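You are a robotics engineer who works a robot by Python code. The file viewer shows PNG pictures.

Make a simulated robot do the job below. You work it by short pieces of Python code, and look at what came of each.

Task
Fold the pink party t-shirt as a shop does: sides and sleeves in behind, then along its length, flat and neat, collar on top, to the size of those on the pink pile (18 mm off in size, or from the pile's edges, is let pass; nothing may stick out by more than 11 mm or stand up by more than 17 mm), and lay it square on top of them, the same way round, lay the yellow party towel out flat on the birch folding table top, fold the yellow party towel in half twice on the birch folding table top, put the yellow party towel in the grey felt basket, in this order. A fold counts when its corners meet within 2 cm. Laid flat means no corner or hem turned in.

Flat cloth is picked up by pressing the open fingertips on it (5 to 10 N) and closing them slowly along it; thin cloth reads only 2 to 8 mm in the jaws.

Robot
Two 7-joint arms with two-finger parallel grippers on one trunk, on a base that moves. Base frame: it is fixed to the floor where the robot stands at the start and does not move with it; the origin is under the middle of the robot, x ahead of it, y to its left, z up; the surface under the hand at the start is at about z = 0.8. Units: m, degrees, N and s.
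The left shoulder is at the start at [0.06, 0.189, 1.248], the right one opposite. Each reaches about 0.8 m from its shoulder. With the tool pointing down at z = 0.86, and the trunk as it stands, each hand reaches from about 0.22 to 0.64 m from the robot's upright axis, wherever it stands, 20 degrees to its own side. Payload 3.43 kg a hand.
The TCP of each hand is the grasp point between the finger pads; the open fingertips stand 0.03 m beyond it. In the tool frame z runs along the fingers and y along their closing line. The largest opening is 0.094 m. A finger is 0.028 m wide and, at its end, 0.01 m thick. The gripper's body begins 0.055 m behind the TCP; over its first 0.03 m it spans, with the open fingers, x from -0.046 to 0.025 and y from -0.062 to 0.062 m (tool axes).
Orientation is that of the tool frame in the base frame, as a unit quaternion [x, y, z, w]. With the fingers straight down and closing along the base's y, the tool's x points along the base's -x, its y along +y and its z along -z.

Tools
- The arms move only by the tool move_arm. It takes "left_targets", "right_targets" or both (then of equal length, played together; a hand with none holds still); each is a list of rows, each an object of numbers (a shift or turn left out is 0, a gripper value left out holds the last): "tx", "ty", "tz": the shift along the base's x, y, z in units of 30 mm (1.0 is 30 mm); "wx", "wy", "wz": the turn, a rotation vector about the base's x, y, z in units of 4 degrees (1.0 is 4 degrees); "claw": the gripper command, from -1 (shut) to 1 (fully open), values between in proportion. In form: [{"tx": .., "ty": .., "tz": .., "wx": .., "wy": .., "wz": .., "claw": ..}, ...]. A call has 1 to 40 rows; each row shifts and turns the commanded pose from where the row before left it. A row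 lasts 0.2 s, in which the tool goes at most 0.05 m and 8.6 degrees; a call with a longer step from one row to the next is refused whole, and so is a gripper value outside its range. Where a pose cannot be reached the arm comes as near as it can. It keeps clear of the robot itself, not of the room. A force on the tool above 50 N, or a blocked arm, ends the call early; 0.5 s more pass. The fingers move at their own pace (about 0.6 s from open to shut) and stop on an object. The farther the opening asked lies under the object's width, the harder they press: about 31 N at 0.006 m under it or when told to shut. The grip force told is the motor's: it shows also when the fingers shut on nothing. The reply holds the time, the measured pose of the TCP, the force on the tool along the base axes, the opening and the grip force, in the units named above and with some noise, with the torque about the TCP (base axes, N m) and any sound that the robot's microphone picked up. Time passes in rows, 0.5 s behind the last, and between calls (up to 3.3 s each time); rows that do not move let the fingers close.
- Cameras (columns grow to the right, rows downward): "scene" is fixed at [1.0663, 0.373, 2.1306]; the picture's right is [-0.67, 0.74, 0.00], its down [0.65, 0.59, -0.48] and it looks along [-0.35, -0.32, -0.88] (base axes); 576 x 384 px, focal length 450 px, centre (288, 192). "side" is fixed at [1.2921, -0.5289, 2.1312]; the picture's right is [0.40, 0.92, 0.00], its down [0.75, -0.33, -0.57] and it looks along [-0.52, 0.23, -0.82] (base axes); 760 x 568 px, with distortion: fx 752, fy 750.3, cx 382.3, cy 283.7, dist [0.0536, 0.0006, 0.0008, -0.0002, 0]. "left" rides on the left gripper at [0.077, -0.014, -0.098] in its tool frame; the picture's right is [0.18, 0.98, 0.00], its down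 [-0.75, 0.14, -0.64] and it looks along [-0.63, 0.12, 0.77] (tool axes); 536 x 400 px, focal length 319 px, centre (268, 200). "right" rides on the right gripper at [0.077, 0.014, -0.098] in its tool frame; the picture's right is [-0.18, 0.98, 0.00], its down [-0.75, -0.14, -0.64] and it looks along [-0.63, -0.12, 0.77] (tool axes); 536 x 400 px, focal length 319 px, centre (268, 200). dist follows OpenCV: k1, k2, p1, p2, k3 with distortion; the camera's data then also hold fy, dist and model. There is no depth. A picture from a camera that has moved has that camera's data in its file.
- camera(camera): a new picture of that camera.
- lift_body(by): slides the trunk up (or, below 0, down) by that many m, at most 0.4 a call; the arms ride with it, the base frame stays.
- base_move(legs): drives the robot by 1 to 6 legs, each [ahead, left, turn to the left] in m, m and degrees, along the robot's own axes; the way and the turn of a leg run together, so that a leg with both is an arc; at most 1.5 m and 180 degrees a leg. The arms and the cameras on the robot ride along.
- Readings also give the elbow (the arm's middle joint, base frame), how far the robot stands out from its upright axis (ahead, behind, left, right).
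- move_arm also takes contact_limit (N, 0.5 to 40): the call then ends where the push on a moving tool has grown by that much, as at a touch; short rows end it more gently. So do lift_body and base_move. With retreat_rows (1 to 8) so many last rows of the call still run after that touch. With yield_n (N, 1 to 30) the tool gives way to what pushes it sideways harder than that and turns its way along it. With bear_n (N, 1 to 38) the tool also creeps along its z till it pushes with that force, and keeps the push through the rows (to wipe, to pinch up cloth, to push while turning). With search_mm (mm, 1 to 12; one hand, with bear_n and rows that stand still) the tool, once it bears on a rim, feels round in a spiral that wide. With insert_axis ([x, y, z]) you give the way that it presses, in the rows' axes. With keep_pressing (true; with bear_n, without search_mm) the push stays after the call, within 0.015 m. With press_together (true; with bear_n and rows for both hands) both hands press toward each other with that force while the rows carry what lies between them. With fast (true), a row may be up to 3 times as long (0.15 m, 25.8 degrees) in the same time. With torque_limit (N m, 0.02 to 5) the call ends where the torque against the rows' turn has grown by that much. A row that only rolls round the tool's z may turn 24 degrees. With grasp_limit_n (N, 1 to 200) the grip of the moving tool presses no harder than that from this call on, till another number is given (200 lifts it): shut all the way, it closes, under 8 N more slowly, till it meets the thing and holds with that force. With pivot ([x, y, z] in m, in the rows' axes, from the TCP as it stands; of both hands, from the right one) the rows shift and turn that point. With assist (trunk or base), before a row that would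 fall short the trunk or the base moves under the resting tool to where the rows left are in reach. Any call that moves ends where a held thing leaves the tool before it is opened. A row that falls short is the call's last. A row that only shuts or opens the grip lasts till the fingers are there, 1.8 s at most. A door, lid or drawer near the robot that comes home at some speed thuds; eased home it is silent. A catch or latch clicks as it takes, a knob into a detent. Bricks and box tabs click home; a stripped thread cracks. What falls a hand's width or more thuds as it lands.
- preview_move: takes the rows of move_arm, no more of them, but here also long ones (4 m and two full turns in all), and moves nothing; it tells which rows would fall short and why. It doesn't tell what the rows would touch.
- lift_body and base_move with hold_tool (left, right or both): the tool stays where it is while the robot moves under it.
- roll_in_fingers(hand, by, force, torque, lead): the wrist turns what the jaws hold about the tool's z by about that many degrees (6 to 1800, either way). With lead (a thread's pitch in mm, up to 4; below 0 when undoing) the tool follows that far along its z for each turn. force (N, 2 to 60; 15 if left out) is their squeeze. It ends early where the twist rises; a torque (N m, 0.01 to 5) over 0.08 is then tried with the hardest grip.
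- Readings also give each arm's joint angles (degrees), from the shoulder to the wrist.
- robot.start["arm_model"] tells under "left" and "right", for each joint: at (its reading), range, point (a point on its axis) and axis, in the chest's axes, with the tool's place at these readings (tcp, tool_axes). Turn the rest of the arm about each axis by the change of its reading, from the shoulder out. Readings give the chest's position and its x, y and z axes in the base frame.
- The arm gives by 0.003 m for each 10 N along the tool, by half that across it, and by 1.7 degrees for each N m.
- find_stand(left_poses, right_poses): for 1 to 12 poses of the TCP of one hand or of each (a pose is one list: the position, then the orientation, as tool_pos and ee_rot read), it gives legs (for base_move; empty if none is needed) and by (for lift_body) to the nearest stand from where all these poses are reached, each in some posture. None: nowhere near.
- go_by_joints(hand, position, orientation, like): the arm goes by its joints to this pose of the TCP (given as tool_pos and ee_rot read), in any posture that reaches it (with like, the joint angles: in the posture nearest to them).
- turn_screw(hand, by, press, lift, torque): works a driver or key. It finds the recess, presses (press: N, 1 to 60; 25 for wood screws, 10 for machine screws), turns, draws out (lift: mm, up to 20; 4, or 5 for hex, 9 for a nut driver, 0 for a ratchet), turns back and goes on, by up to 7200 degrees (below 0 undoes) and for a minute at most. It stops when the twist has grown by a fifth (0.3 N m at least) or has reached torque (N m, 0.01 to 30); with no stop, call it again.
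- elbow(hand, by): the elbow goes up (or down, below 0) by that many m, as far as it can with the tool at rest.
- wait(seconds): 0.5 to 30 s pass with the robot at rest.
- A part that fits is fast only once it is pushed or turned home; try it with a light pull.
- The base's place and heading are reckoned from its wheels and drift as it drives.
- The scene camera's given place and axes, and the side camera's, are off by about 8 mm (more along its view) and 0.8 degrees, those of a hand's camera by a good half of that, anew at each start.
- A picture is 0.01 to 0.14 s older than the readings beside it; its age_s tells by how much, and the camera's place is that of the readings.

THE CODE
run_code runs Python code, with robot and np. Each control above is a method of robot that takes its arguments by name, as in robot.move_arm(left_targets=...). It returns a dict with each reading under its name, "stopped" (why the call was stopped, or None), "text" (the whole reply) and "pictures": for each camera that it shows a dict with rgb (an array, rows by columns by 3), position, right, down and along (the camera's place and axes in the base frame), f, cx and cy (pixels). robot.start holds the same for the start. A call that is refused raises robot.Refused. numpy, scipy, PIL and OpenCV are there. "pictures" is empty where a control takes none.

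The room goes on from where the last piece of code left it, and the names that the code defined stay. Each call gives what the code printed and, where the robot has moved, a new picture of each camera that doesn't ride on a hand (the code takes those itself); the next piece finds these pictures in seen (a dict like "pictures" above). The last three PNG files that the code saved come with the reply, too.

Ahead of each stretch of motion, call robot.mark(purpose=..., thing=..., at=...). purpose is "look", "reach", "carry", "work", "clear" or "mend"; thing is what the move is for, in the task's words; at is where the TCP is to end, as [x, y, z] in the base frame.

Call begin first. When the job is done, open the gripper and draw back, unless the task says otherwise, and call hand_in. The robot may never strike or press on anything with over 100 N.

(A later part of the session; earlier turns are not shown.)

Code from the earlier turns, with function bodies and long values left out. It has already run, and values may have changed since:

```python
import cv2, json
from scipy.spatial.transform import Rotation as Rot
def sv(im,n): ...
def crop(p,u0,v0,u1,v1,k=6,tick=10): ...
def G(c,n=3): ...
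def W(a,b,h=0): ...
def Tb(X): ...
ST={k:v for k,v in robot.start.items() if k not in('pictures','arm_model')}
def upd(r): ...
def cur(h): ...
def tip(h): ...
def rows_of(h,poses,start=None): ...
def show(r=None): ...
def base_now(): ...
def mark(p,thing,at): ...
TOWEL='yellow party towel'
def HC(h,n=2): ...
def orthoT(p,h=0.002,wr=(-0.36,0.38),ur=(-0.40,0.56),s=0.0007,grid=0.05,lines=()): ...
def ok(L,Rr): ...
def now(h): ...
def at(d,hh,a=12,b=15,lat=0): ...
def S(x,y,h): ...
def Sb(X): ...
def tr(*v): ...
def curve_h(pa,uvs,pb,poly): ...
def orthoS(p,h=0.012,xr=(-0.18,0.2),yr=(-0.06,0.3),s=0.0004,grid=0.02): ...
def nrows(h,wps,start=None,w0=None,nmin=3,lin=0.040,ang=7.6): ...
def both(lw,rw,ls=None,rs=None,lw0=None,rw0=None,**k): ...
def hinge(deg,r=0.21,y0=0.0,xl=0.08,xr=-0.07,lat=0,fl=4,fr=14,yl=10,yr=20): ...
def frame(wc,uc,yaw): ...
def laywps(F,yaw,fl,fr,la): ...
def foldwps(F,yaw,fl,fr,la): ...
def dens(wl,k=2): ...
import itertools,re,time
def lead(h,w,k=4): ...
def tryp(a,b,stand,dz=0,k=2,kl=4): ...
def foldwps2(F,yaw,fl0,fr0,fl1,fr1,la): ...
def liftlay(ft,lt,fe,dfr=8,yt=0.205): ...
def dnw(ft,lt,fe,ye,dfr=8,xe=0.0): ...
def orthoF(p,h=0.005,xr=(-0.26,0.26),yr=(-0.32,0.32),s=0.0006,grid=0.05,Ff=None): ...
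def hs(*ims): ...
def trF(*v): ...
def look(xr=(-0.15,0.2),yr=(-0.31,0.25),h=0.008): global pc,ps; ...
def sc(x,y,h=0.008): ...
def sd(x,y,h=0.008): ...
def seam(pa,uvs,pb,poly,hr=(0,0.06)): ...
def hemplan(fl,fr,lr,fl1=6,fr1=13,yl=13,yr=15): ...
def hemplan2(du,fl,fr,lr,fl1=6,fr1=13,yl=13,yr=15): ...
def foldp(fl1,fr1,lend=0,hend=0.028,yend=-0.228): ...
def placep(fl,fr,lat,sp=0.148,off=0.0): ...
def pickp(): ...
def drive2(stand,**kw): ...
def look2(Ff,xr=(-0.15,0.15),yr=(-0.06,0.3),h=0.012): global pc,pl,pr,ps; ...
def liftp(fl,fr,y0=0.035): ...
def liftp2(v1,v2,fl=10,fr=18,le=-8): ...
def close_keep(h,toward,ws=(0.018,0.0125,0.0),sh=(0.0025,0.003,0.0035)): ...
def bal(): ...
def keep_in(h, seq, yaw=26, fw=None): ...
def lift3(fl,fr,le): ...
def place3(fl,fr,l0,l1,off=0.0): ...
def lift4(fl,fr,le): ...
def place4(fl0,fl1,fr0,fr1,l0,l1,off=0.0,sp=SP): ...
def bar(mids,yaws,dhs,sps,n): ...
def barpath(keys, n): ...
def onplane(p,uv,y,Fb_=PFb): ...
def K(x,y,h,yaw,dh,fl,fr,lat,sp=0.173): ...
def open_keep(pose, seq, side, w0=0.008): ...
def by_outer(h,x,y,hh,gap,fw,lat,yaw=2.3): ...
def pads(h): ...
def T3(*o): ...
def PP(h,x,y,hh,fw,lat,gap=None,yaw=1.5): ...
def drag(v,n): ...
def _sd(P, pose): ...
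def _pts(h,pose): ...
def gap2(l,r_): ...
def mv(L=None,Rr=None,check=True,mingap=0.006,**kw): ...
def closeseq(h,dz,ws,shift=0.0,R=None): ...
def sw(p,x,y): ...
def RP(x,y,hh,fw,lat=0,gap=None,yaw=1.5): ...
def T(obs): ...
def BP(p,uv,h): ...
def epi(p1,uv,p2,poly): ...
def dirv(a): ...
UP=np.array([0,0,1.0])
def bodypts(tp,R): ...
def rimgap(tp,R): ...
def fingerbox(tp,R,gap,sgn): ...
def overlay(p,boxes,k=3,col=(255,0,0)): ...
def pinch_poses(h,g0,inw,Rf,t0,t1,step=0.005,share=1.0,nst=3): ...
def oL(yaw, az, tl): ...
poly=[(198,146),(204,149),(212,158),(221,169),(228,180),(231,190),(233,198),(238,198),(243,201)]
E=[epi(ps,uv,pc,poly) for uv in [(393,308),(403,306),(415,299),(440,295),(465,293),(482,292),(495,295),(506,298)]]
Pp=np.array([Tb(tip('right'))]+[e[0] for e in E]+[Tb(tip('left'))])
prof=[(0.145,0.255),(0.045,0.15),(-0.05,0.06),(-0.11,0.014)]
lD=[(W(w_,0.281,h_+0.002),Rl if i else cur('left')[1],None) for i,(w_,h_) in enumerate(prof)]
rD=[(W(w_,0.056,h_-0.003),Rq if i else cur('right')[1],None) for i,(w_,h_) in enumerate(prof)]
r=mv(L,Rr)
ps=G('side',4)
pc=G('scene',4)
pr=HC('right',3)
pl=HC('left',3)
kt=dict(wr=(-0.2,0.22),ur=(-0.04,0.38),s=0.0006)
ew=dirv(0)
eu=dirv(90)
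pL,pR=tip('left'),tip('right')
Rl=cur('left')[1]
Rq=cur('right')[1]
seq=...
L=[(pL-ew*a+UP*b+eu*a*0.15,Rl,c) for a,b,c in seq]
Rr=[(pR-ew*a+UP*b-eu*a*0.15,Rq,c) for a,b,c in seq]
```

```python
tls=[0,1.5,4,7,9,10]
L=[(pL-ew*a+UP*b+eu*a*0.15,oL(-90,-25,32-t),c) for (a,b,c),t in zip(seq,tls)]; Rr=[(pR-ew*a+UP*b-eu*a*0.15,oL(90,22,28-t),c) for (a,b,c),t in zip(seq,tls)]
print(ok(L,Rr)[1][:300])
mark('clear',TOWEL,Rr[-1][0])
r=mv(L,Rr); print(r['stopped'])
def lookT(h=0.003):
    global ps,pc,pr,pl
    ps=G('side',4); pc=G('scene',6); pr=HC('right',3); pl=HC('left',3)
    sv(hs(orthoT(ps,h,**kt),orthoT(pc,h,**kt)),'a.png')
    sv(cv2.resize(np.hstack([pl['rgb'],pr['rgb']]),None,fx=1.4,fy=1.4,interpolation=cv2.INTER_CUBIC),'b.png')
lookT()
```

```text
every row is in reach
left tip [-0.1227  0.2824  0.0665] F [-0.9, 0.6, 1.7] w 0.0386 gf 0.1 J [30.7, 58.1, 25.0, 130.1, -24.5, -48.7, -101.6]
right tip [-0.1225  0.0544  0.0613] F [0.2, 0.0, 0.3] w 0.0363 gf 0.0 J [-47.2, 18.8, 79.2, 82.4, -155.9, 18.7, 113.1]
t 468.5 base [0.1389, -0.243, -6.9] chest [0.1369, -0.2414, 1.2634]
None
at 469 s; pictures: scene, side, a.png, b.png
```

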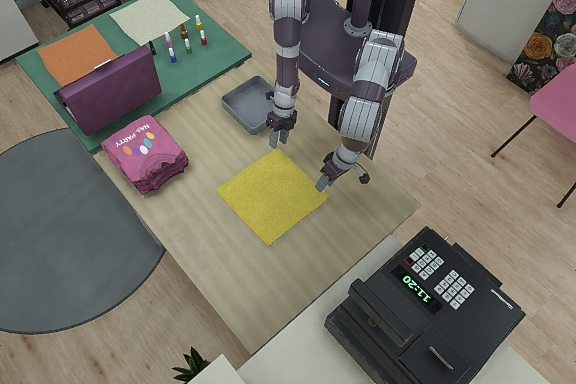

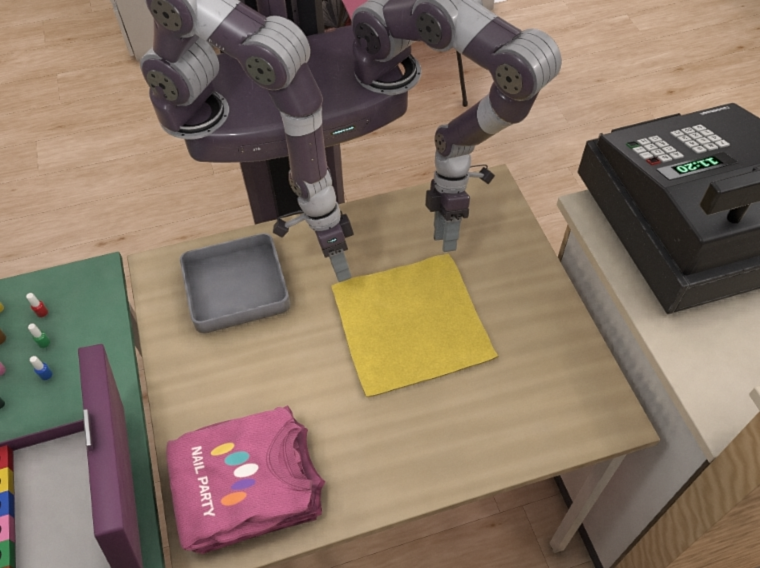

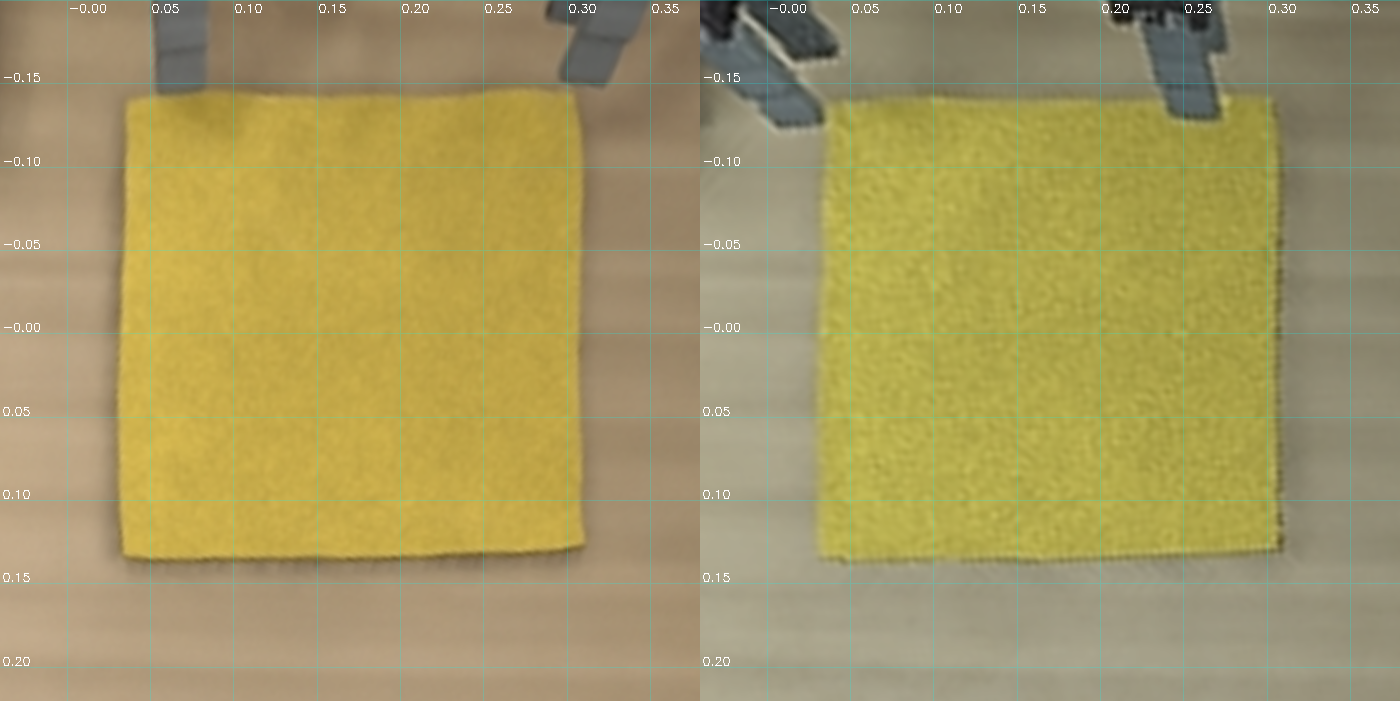

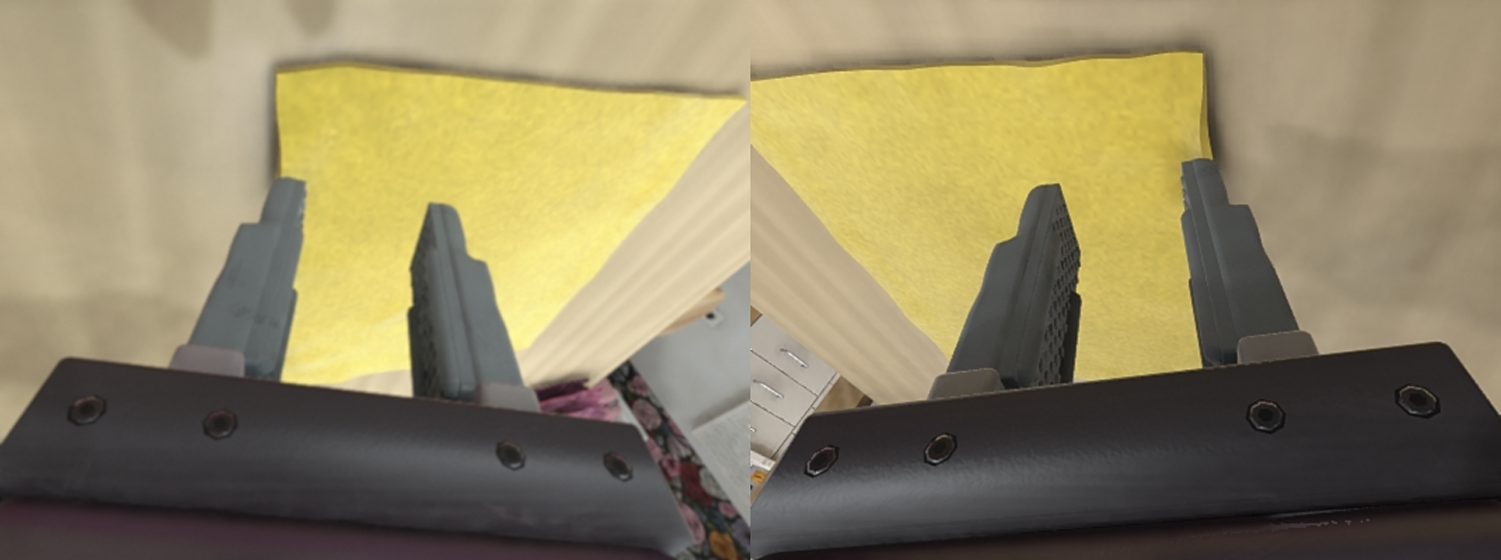

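```python
print(np.round(Tb(tip('left')),3),np.round(Tb(tip('right')),3),ST['time_s'])
print('near R',BP(pr,(323,38),0.003),'near L',BP(pl,(198,52),0.003))
gL=W(0.129-0.008,0.309-0.02,0); gR=W(0.134-0.008,0.033+0.02,0)
for (azl,tl0,azr,tr0) in [(180,5,180,5),(-110,12,110,12),(-100,18,100,18),(110,12,-110,12)]:
  for viaL,viaR in [(None,None),(oL(-90,10,14),oL(90,28,12)),(oL(-90,10,14),oL(90,0,12))]:
    lw=[(gL+UP*0.04-ew*0.03,oL(-90,azl,tl0),0.034),(gL+UP*0.008,oL(-90,azl,tl0),0.034)]
    rw=[(gR+UP*0.04-ew*0.03,oL(90,azr,tr0),0.034),(gR+UP*0.004,oL(90,azr,tr0),0.034)]
    if viaL is not None:
        lw=[(W(-0.07,0.285,0.07),viaL,0.034)]+lw; rw=[(W(-0.07,0.054,0.07),viaR,0.034)]+rw
    L,Rr=both(lw,rw)
    print(azl,tl0,viaL is not None,len(L),re.sub(r'; (no clear|it does|with assist)[^\n]*',')',ok(L,Rr)[1]).replace('\n',' | ')[:420])
```

```text
[-0.123  0.282  0.066] [-0.122  0.054  0.061] 468.5
near R [-0.141   0.0314  0.003 ] near L [-0.1384  0.3034  0.003 ]
180 5 False 10 left hand would fall short: row 7, 8, 9 (row 7: joint 5 at its end (1 is at the shoulder); short by 0.033 m and 4.0 degrees; another posture of the arm reaches the last pose)
180 5 True 10 left hand would fall short: row 6, 7, 8, 9, 10 (row 6: the arm can't take that pose from this posture; short by 0.022 m and 2.0 degrees; another posture of the arm reaches the last pose) | right hand would fall short: row 5, 6, 7, 8, 9 (row 5: joint 5 at its end (1 is at the shoulder); short by 0.01 m and 1.0 degrees; another posture of the arm reaches the last pose)
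180 5 True 10 left hand would fall short: row 6, 7, 8, 9, 10 (row 6: the arm can't take that pose from this posture; short by 0.022 m and 2.0 degrees; another posture of the arm reaches the last pose)
-110 12 False 10 left hand would fall short: row 10 (row 10: joint 5 at its end (1 is at the shoulder); short by 0.017 m and 0.0 degrees; another posture of the arm reaches the last pose)
-110 12 True 10 left hand would fall short: row 6 (row 6: the arm can't take that pose from this posture; short by 0.025 m and 3.0 degrees; another posture of the arm reaches the last pose)
-110 12 True 10 left hand would fall short: row 6 (row 6: the arm can't take that pose from this posture; short by 0.025 m and 3.0 degrees; another posture of the arm reaches the last pose)
-100 18 False 10 every row is in reach
-100 18 True 10 every row is in reach
-100 18 True 10 every row is in reach
110 12 False 9 left hand would fall short: row 6, 7, 8, 9 (row 6: joint 7 at its end (1 is at the shoulder); short by 0.039 m and 6.0 degrees; another posture of the arm reaches the last pose) | right hand would fall short: row 8, 9 (row 8: joint 6 at its end (1 is at the shoulder); short by 0.008 m and 0.0 degrees)
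110 12 True 10 left hand would fall short: row 6, 7, 8, 9, 10 (row 6: joint 7 at its end (1 is at the shoulder); short by 0.017 m and 2.0 degrees; another posture of the arm reaches the last pose) | right hand would fall short: row 9, 10 (row 9: joint 6 at its end (1 is at the shoulder); short by 0.01 m and 0.0 degrees)
110 12 True 10 left hand would fall short: row 6, 7, 8, 9, 10 (row 6: joint 7 at its end (1 is at the shoulder); short by 0.017 m and 2.0 degrees; another posture of the arm reaches the last pose) | right hand would fall short: row 9, 10 (row 9: joint 6 at its end (1 is at the shoulder); short by 0.01 m and 0.0 degrees)
at 469 s; pictures: scene, side
```

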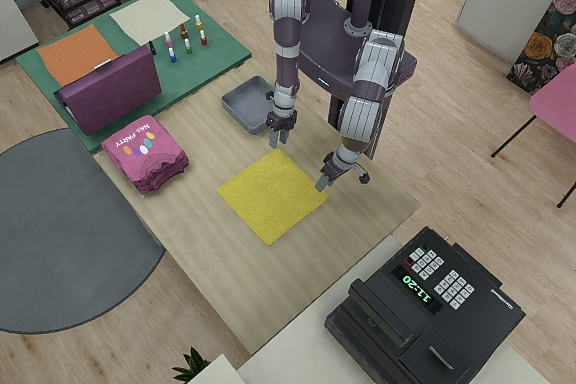

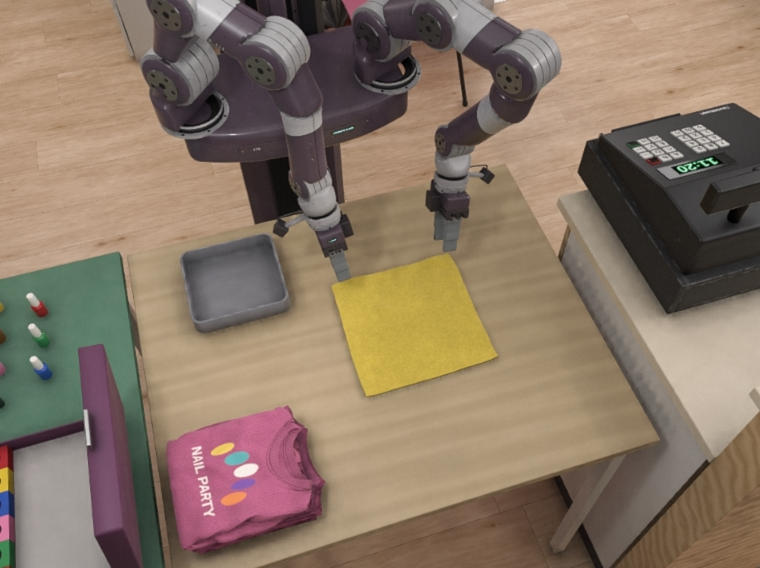

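```python
def short(t): return re.sub(r'; (no clear|it does|with assist)[^\n]*',')',t).replace('\n',' | ').replace(' would fall short','').replace(' (1 is at the shoulder)','')[:420]
rw=[(gR+UP*0.045-ew*0.04,oL(90,180,4),0.034),(gR+UP*0.022,oL(90,180,5),0.034)]
for w1,t1 in [(-0.09,6),(-0.08,0),(-0.06,4),(-0.10,10)]:
    lw=[(W(w1,0.284,0.07),oL(-90,12,t1),0.034),(W(-0.02,0.286,0.065),oL(-90,8,0),0.034),(gL+UP*0.045-ew*0.04,oL(-90,188,2),0.034),(gL+UP*0.027,oL(-90,186,5),0.034)]
    L,Rr=both(lw,rw,lin=0.034)
    print(w1,t1,len(L),short(ok(L,Rr)[1]))
```

```text
-0.09 6 12 every row is in reach
-0.08 0 13 every row is in reach
-0.06 4 12 every row is in reach
-0.1 10 12 every row is in reach
at 469 s; pictures: scene, side
```

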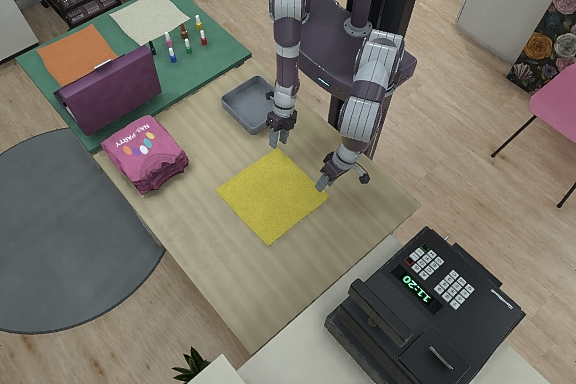

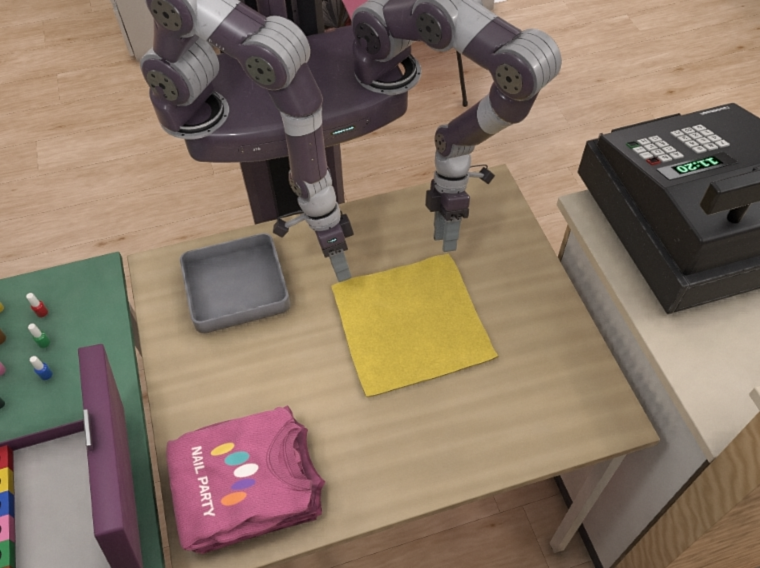

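```python
lw=[(W(-0.09,0.284,0.07),oL(-90,12,6),0.034),(W(-0.02,0.286,0.065),oL(-90,8,0),0.034),(gL+UP*0.045-ew*0.04,oL(-90,188,2),0.034),(gL+UP*0.027,oL(-90,186,5),0.034)]
L,Rr=both(lw,rw,lin=0.034)
print(short(ok(L+[(gL+UP*0.002,oL(-90,180,5),None),(gL-ew*0.012,oL(-90,180,11),None)],Rr+[(gR-UP*0.003,oL(90,180,5),None),(gR-ew*0.012-UP*0.003,oL(90,180,11),None)])[1]))
mark('reach',TOWEL,gR)
r=mv(L,Rr); print(r['stopped'])
lookT()
```

```text
right hand: row 14 (row 14: joint 6 at its end; short by 0.007 m and 5.0 degrees)
left tip [0.122  0.2884 0.0266] F [-0.9, 0.5, 1.6] w 0.0356 gf 0.1 J [6.9, 89.0, -11.4, 69.0, -0.6, 38.3, -96.5]
right tip [0.1257 0.0528 0.0219] F [0.6, 0.8, -0.2] w 0.0333 gf 0.1 J [-22.2, 88.8, 8.4, 35.4, 2.0, 51.8, -68.8]
t 473.3 base [0.1389, -0.2431, -6.9] chest [0.1388, -0.2423, 1.2683]
None
at 473 s; pictures: scene, side, a.png, b.png
```

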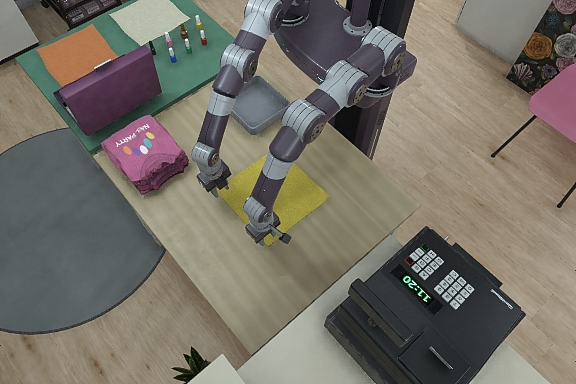

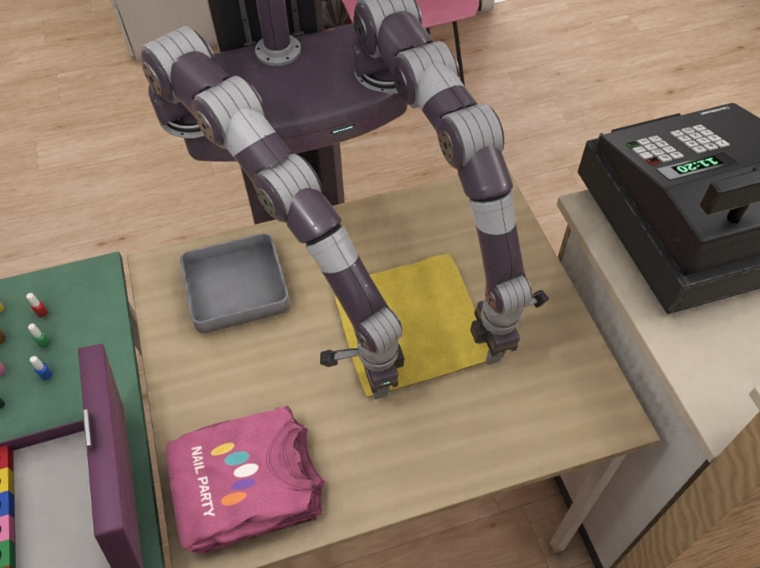

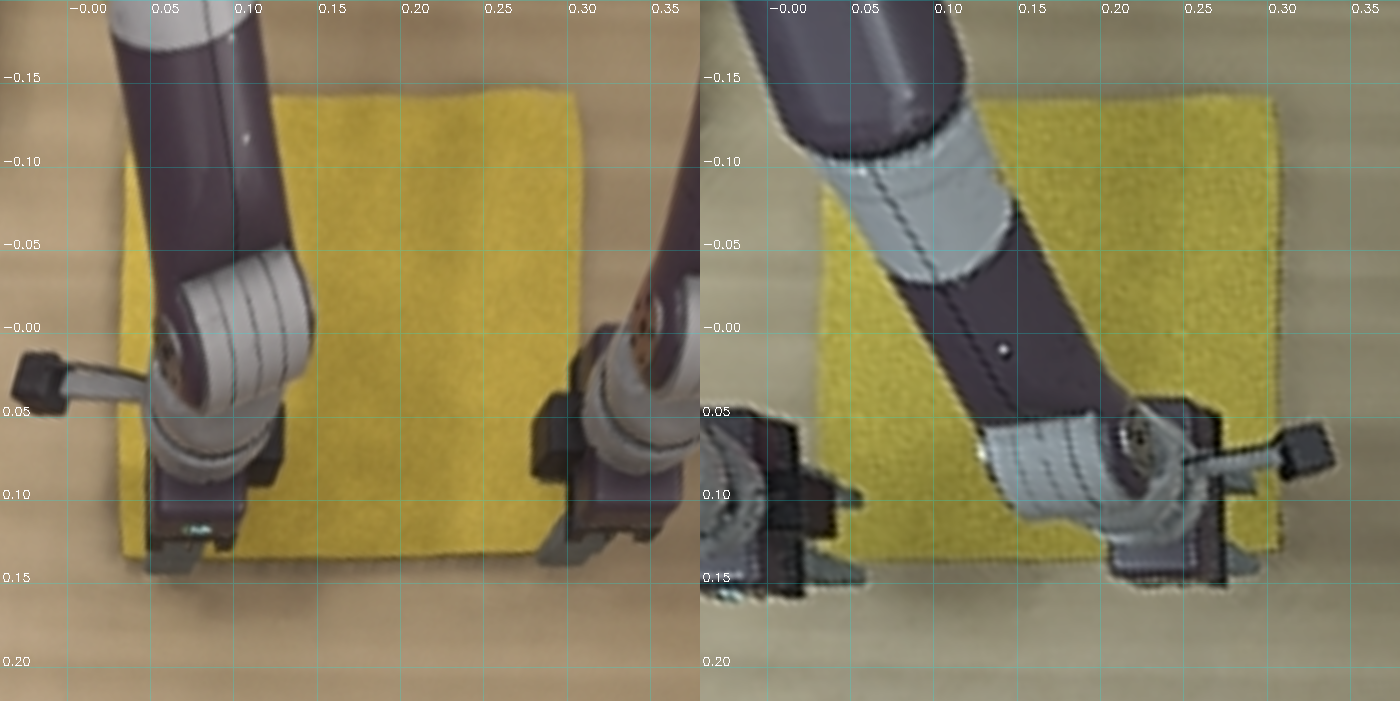

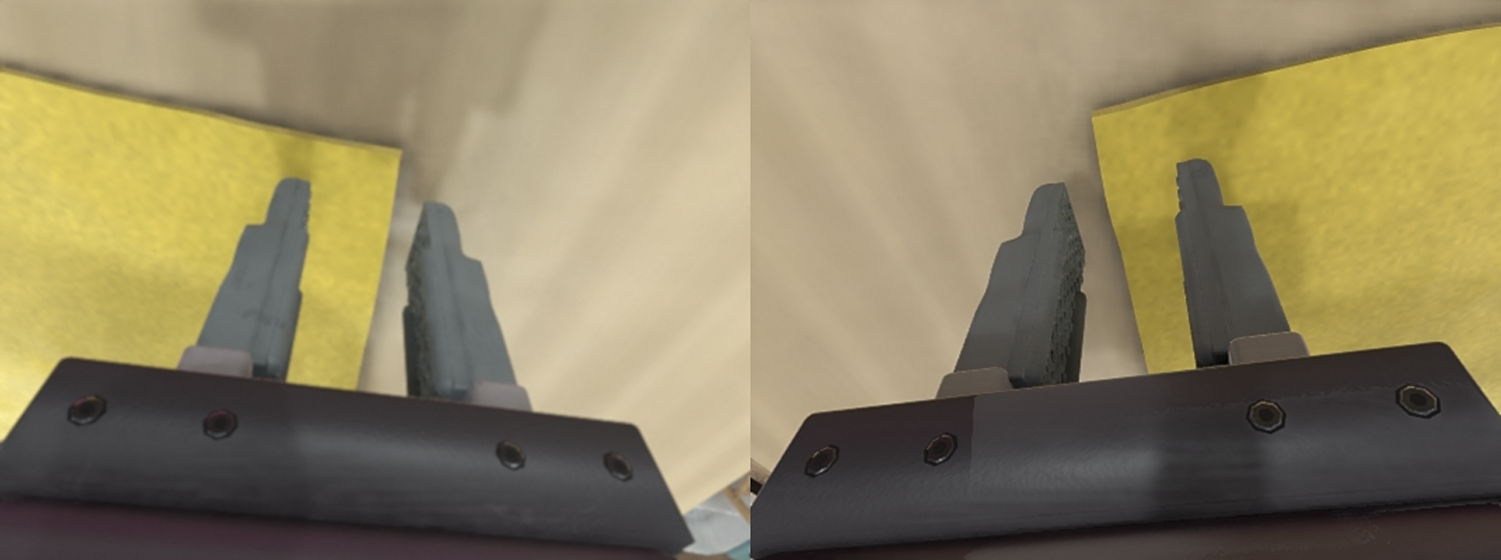

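```python
cL=BP(pl,(282.5,113),0.006); cR=BP(pr,(244,83),0.001); print(cL,cR, BP(pl,(262,225),0.006),BP(pr,(268,190),0.001))
gL=W(cL[0]-0.008,cL[1]-0.019,0); gR=W(cR[0]-0.008,cR[1]+0.019,0)
print(np.round(Tb(gL),4),np.round(Tb(gR),4))
L,Rr=both([(gL+UP*0.009,oL(-90,180,5),0.034)],[(gR+UP*0.004,oL(90,180,4.5),0.034)],lin=0.012)
print(short(ok(L,Rr)[1]))
```

```text
[0.1316 0.307  0.006 ] [0.1296 0.0283 0.001 ] [0.1349 0.2287 0.006 ] [0.1306 0.0915 0.001 ]
[0.1236 0.288  0.    ] [0.1216 0.0473 0.    ]
every row is in reach
at 473 s; pictures: scene, side
```

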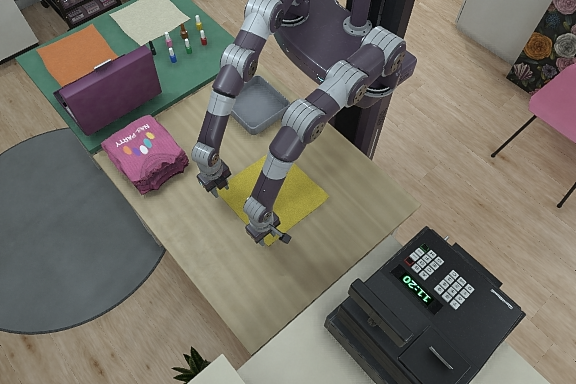

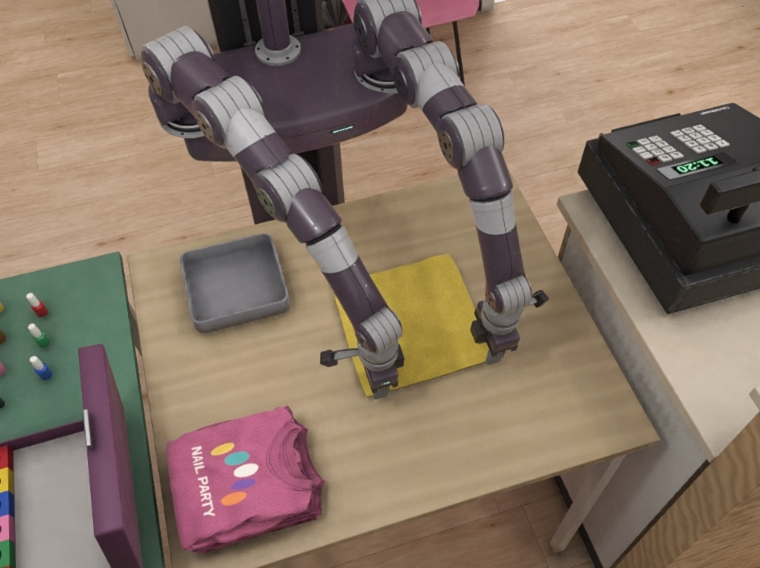

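```python
r=mv(L,Rr)
mark('reach',TOWEL,gR)
PL=pinch_poses('left',0.034,-ew,lambda t:oL(-90,180,t),5,10,share=0.8)
PR=pinch_poses('right',0.034,-ew,lambda t:oL(90,180,t),4.5,6.5,share=0.8)
print(short(ok(PL,PR)[1]))
r=upd(robot.move_arm(left_targets=rows_of('left',PL),right_targets=rows_of('right',PR),bear_n=7)); show(r); print(r['stopped'])
pr=HC('right',3); pl=HC('left',3)
sv(hs(crop(pl,150,40,390,240,3),crop(pr,150,40,390,240,3)),'b.png')
```

```text
left tip [0.1231 0.2884 0.0091] F [-0.9, 0.3, 1.6] w 0.0356 gf 0.0 J [6.9, 92.3, -11.3, 65.2, -0.6, 38.6, -96.5]
right tip [0.122  0.0475 0.0036] F [0.6, 0.8, -0.2] w 0.0333 gf 0.1 J [-21.7, 90.7, 8.9, 34.7, 2.2, 49.7, -70.0]
t 474.5 base [0.1389, -0.2431, -6.9] chest [0.1389, -0.2423, 1.2683]
every row is in reach
left tip [0.1118 0.288  0.0046] F [-0.3, -0.5, 7.4] w 0.0049 gf 30.0 J [6.6, 95.7, -12.1, 59.8, -1.7, 46.3, -95.3]
right tip [ 0.1108  0.0479 -0.0026] F [2.7, 0.7, 6.1] w 0.0049 gf 18.0 J [-21.8, 91.8, 8.7, 34.4, 3.5, 51.0, -70.3]
t 476.8 base [0.139, -0.2431, -6.9] chest [0.1382, -0.2426, 1.2685]
None
at 477 s; pictures: scene, side, b.png
```

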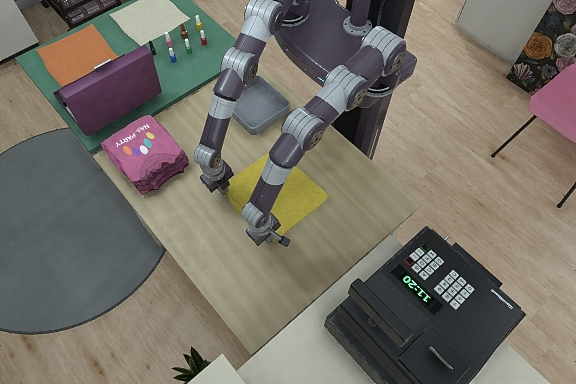

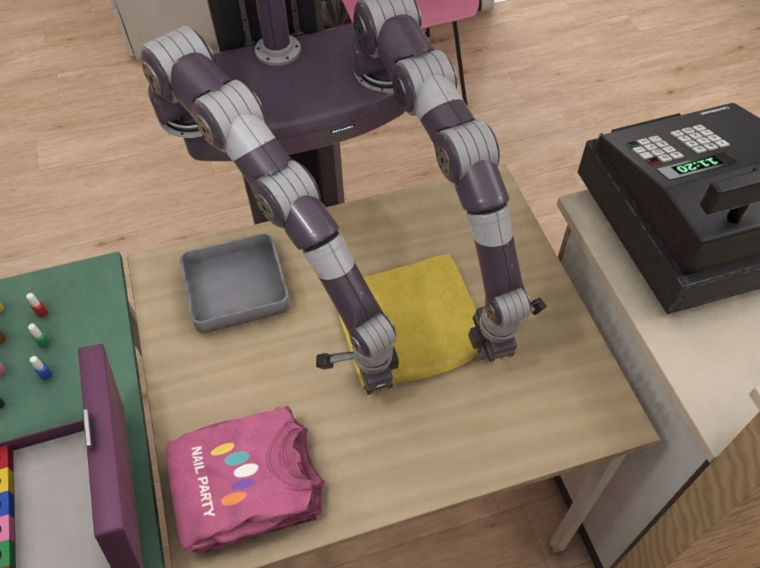

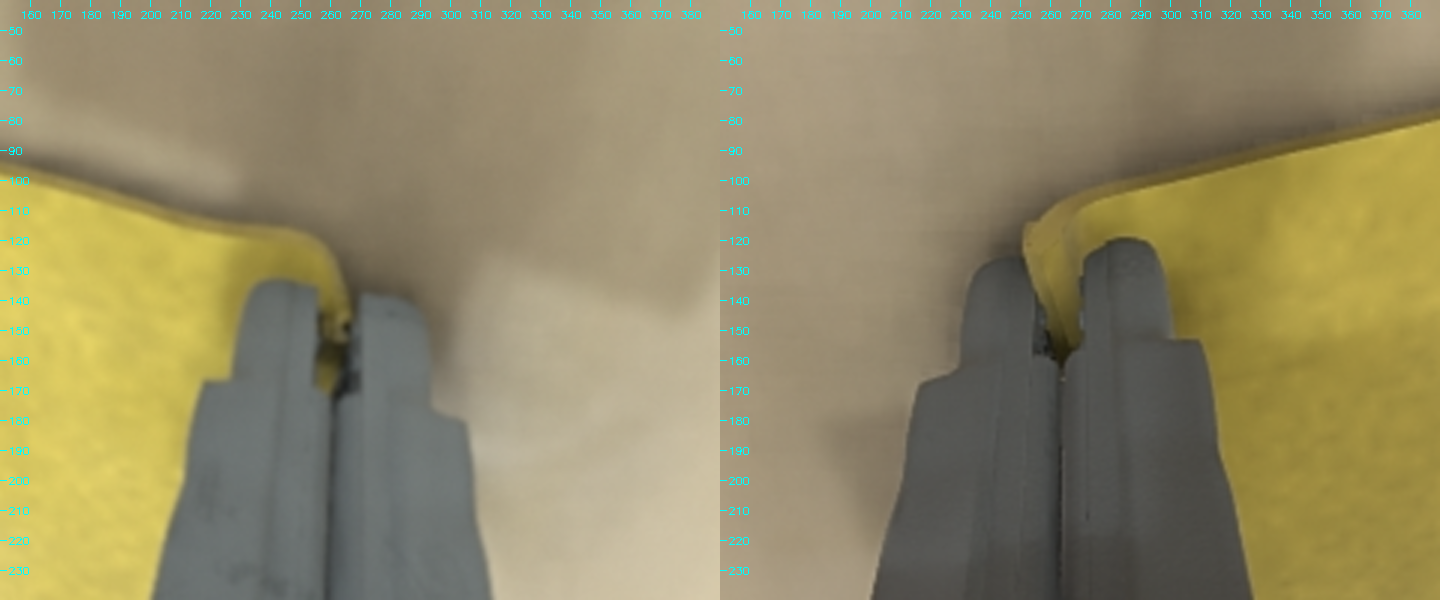

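```python
prof=[(0.098,0.04,-4),(0.055,0.078,0),(0.0,0.088,6),(-0.06,0.072,14),(-0.10,0.04,20),(-0.112,0.017,22)]
for azl,azr in [(13,36),(10,22),(-15,22)]:
    lw=[(W(w_+0.002,0.288-0.002*i/5,h_+0.003),oL(-90,azl,t),None) for i,(w_,h_,t) in enumerate(prof)]
    rw=[(W(w_,0.048+0.002*i/5,h_-0.003),oL(90,azr,t),None) for i,(w_,h_,t) in enumerate(prof)]
    L,Rr=both(lw,rw,lin=0.028)
    o,t=ok(L,Rr); print(azl,azr,len(L),short(t))
    if o: break
if o:
    mark('work',TOWEL,rw[-1][0])
    r=mv(L,Rr); print(r['stopped'])
    lookT(0.005)
```

```text
13 36 16 left hand: row 11, 13, 15 (row 11: joint 3 at its end; short by 0.012 m and 2.0 degrees; another posture of the arm reaches the last pose)
10 22 16 right hand: row 12 (row 12: joint 3 at its end; short by 0.018 m and 2.0 degrees; another posture of the arm reaches the last pose)
-15 22 16 left hand: row 11, 12, 13, 14, 15, 16 (row 11: joint 3, 7 at its end; short by 0.01 m and 1.0 degrees; another posture of the arm reaches the last pose) | right hand: row 12 (row 12: joint 3 at its end; short by 0.018 m and 2.0 degrees; another posture of the arm reaches the last pose)
at 477 s; pictures: scene, side
```

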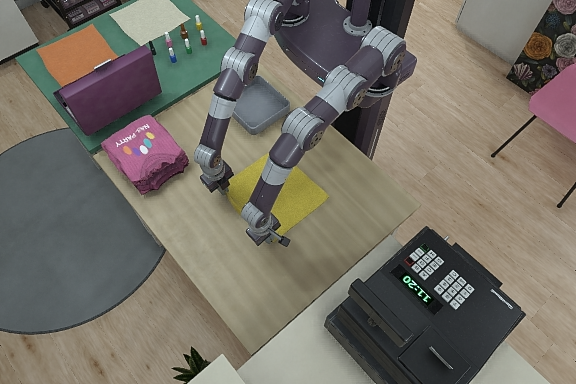

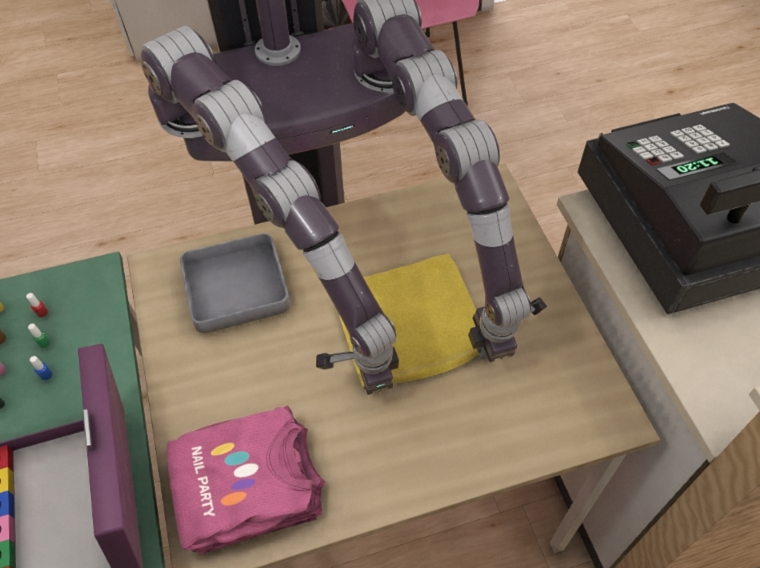

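```python
def sh_az(h,p):
    c=np.array(ST['chest position']); b,hd=base_now()
    s=c+Rot.from_euler('z',hd,degrees=True).apply([0.0589,0.19 if h=='left' else -0.19,0]); d=Tb(p)-Tb(s)
    return np.degrees(np.arctan2(d[1],d[0]))
def inplane(h,P,yaw,k0=3):
    out=[]
    for i,(p,R_,wd) in enumerate(P):
        z=Tb(W(0,0,0)+R_.apply([0,0,1])); az=sh_az(h,p); t=np.degrees(np.arcsin(z[0]*np.cos(np.radians(az))+z[1]*np.sin(np.radians(az))))
        out.append((p,oL(yaw,az,t) if i>=k0 else R_,wd))
    return out
prof=[(0.098,0.04,-4),(0.055,0.078,0),(0.0,0.088,5),(-0.06,0.072,12),(-0.10,0.04,17),(-0.112,0.017,19)]
lw=[(W(w_+0.002,0.288-0.002*i/5,h_+0.003),oL(-90,11,t),None) for i,(w_,h_,t) in enumerate(prof)]
rw=[(W(w_,0.048+0.002*i/5,h_-0.003),oL(90,34,t),None) for i,(w_,h_,t) in enumerate(prof)]
L,Rr=both(lw,rw,lin=0.028); L=inplane('left',L,-90); Rr=inplane('right',Rr,90)
print([round(sh_az('left',a[0])) for a in L],[round(sh_az('right',a[0])) for a in Rr])
o,t=ok(L,Rr); print(len(L),short(t))
if o:
    mark('work',TOWEL,rw[-1][0])
    r=mv(L,Rr); print(r['stopped'])
    lookT(0.005)
```

```text
[7, 7, 7, 7, 8, 8, 9, 9, 10, 10, 11, 12, 12, 13, 13, 13] [23, 23, 24, 24, 25, 26, 27, 29, 31, 33, 34, 36, 38, 39, 39, 40]
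16 every row is in reach
left tip [-0.112   0.2865  0.018 ] F [-1.0, 0.2, 1.8] w 0.0041 gf 17.0 J [12.9, 58.3, 39.7, 113.9, 0.5, -50.8, -103.4]
right tip [-0.1137  0.0492  0.0113] F [0.5, 0.3, 0.1] w 0.0049 gf 17.3 J [-39.6, 46.6, 55.2, 92.1, -0.2, -32.9, -50.1]
t 480.9 base [0.1389, -0.2431, -6.9] chest [0.137, -0.2421, 1.2638]
None
at 481 s; pictures: scene, side, a.png, b.png
```

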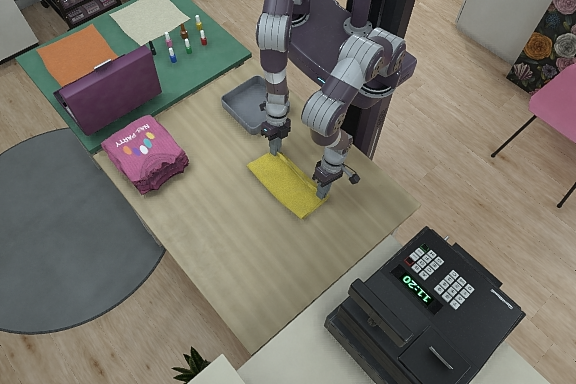

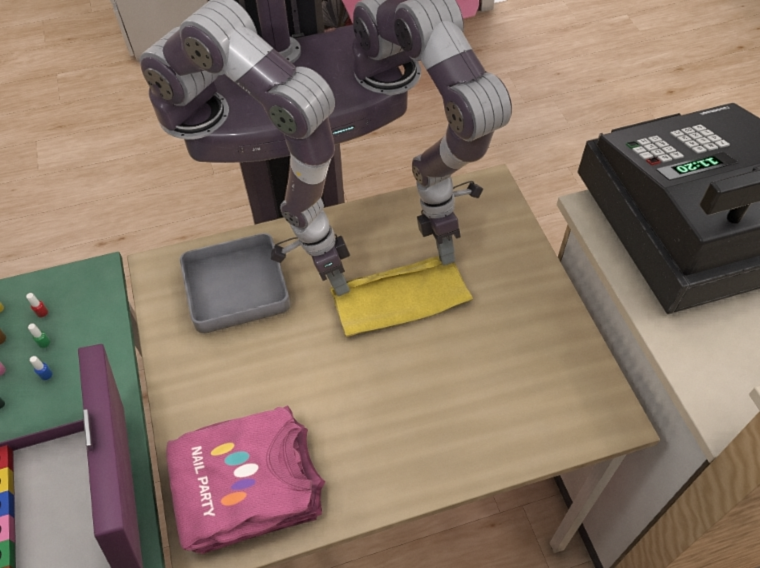

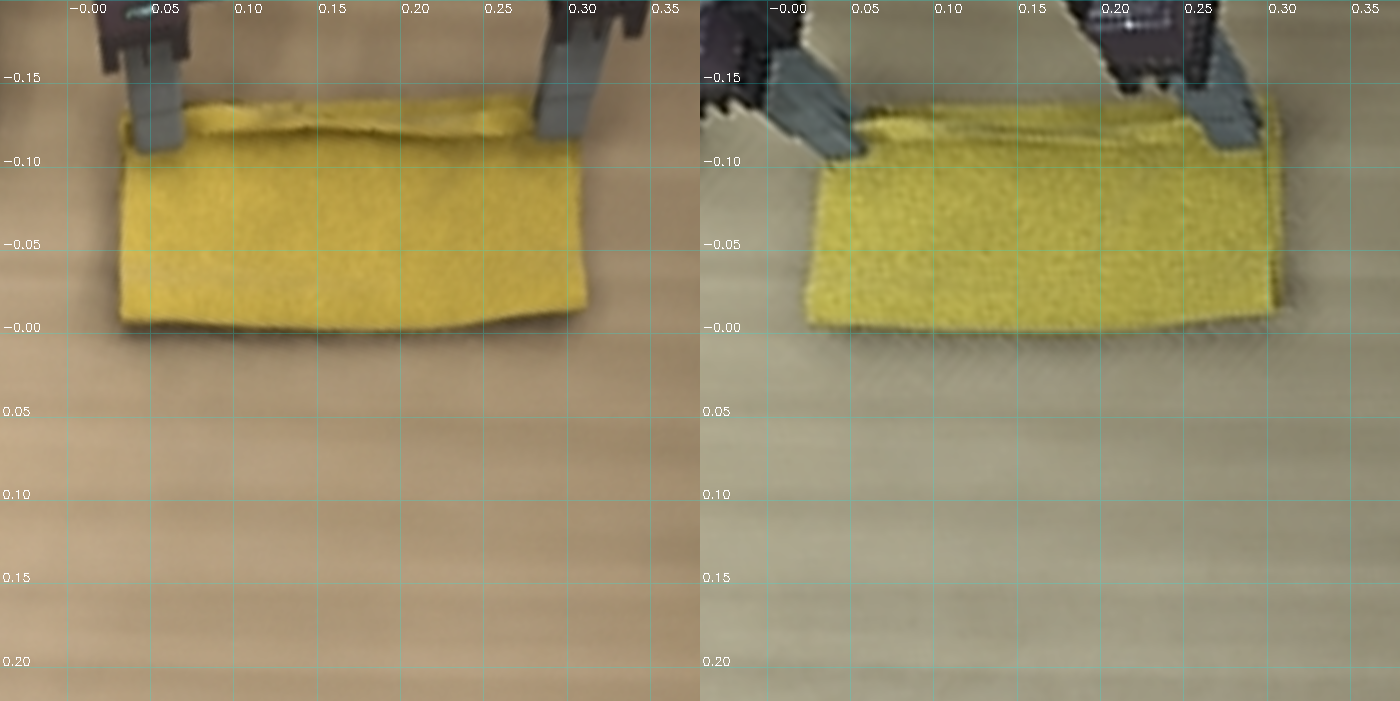

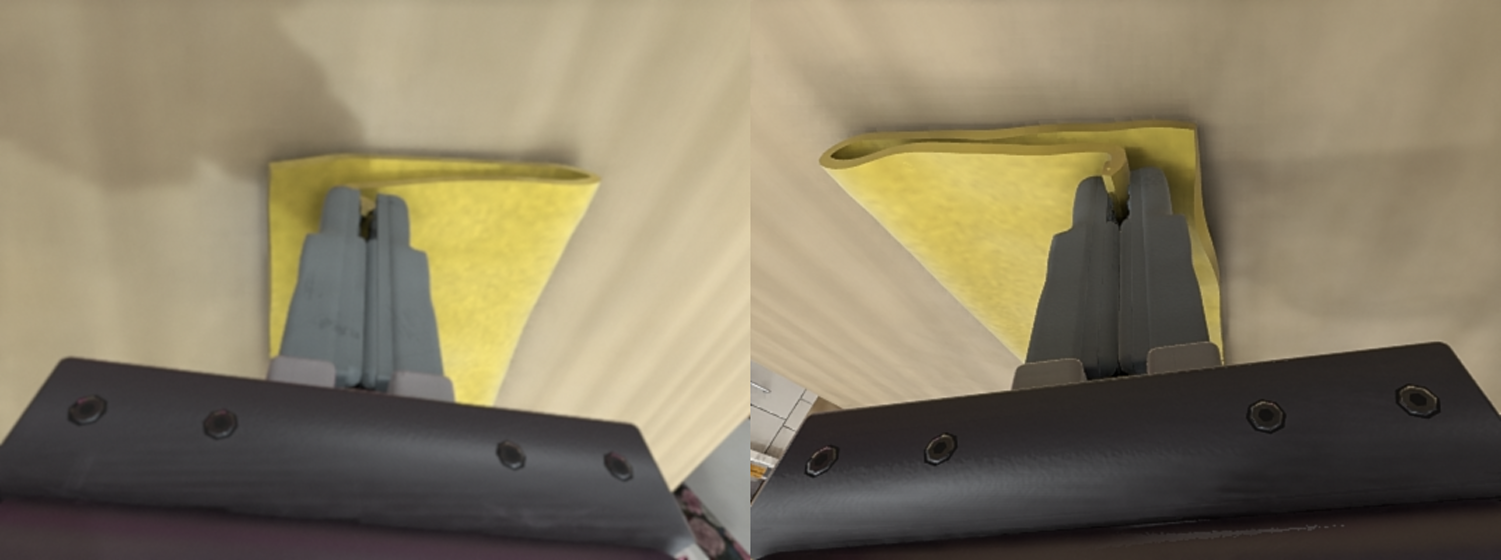

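```python
pL,pR=tip('left'),tip('right')
seq=[(0.000,0.003,0.014),(0.003,0.006,0.026),(0.009,0.010,0.036),(0.014,0.021,0.04),(0.014,0.036,0.04),(0.008,0.05,0.04)]
tls=[19,18,16,14,12,10]
L=[(pL-ew*a+UP*b+eu*0.002,oL(-90,13.3,t),c) for (a,b,c),t in zip(seq,tls)]; Rr=[(pR-ew*a+UP*b,oL(90,40,t),c) for (a,b,c),t in zip(seq,tls)]
print(short(ok(L,Rr)[1]))
mark('clear',TOWEL,Rr[-1][0])
r=mv(L,Rr); print(r['stopped'])
kt=dict(wr=(-0.2,0.06),ur=(-0.02,0.36),s=0.0005)
lookT(0.005)
```

```text
every row is in reach
left tip [-0.12    0.2881  0.0686] F [-0.6, 0.4, 1.7] w 0.04 gf 0.1 J [14.7, 47.0, 33.7, 123.3, -1.1, -34.1, -103.9]
right tip [-0.1216  0.0494  0.0611] F [0.6, 0.5, 0.1] w 0.0399 gf 0.2 J [-41.0, 36.7, 49.3, 100.1, 1.5, -16.3, -50.4]
t 482.6 base [0.1389, -0.2431, -6.9] chest [0.1373, -0.2422, 1.2638]
None
at 483 s; pictures: scene, side, a.png, b.png
```

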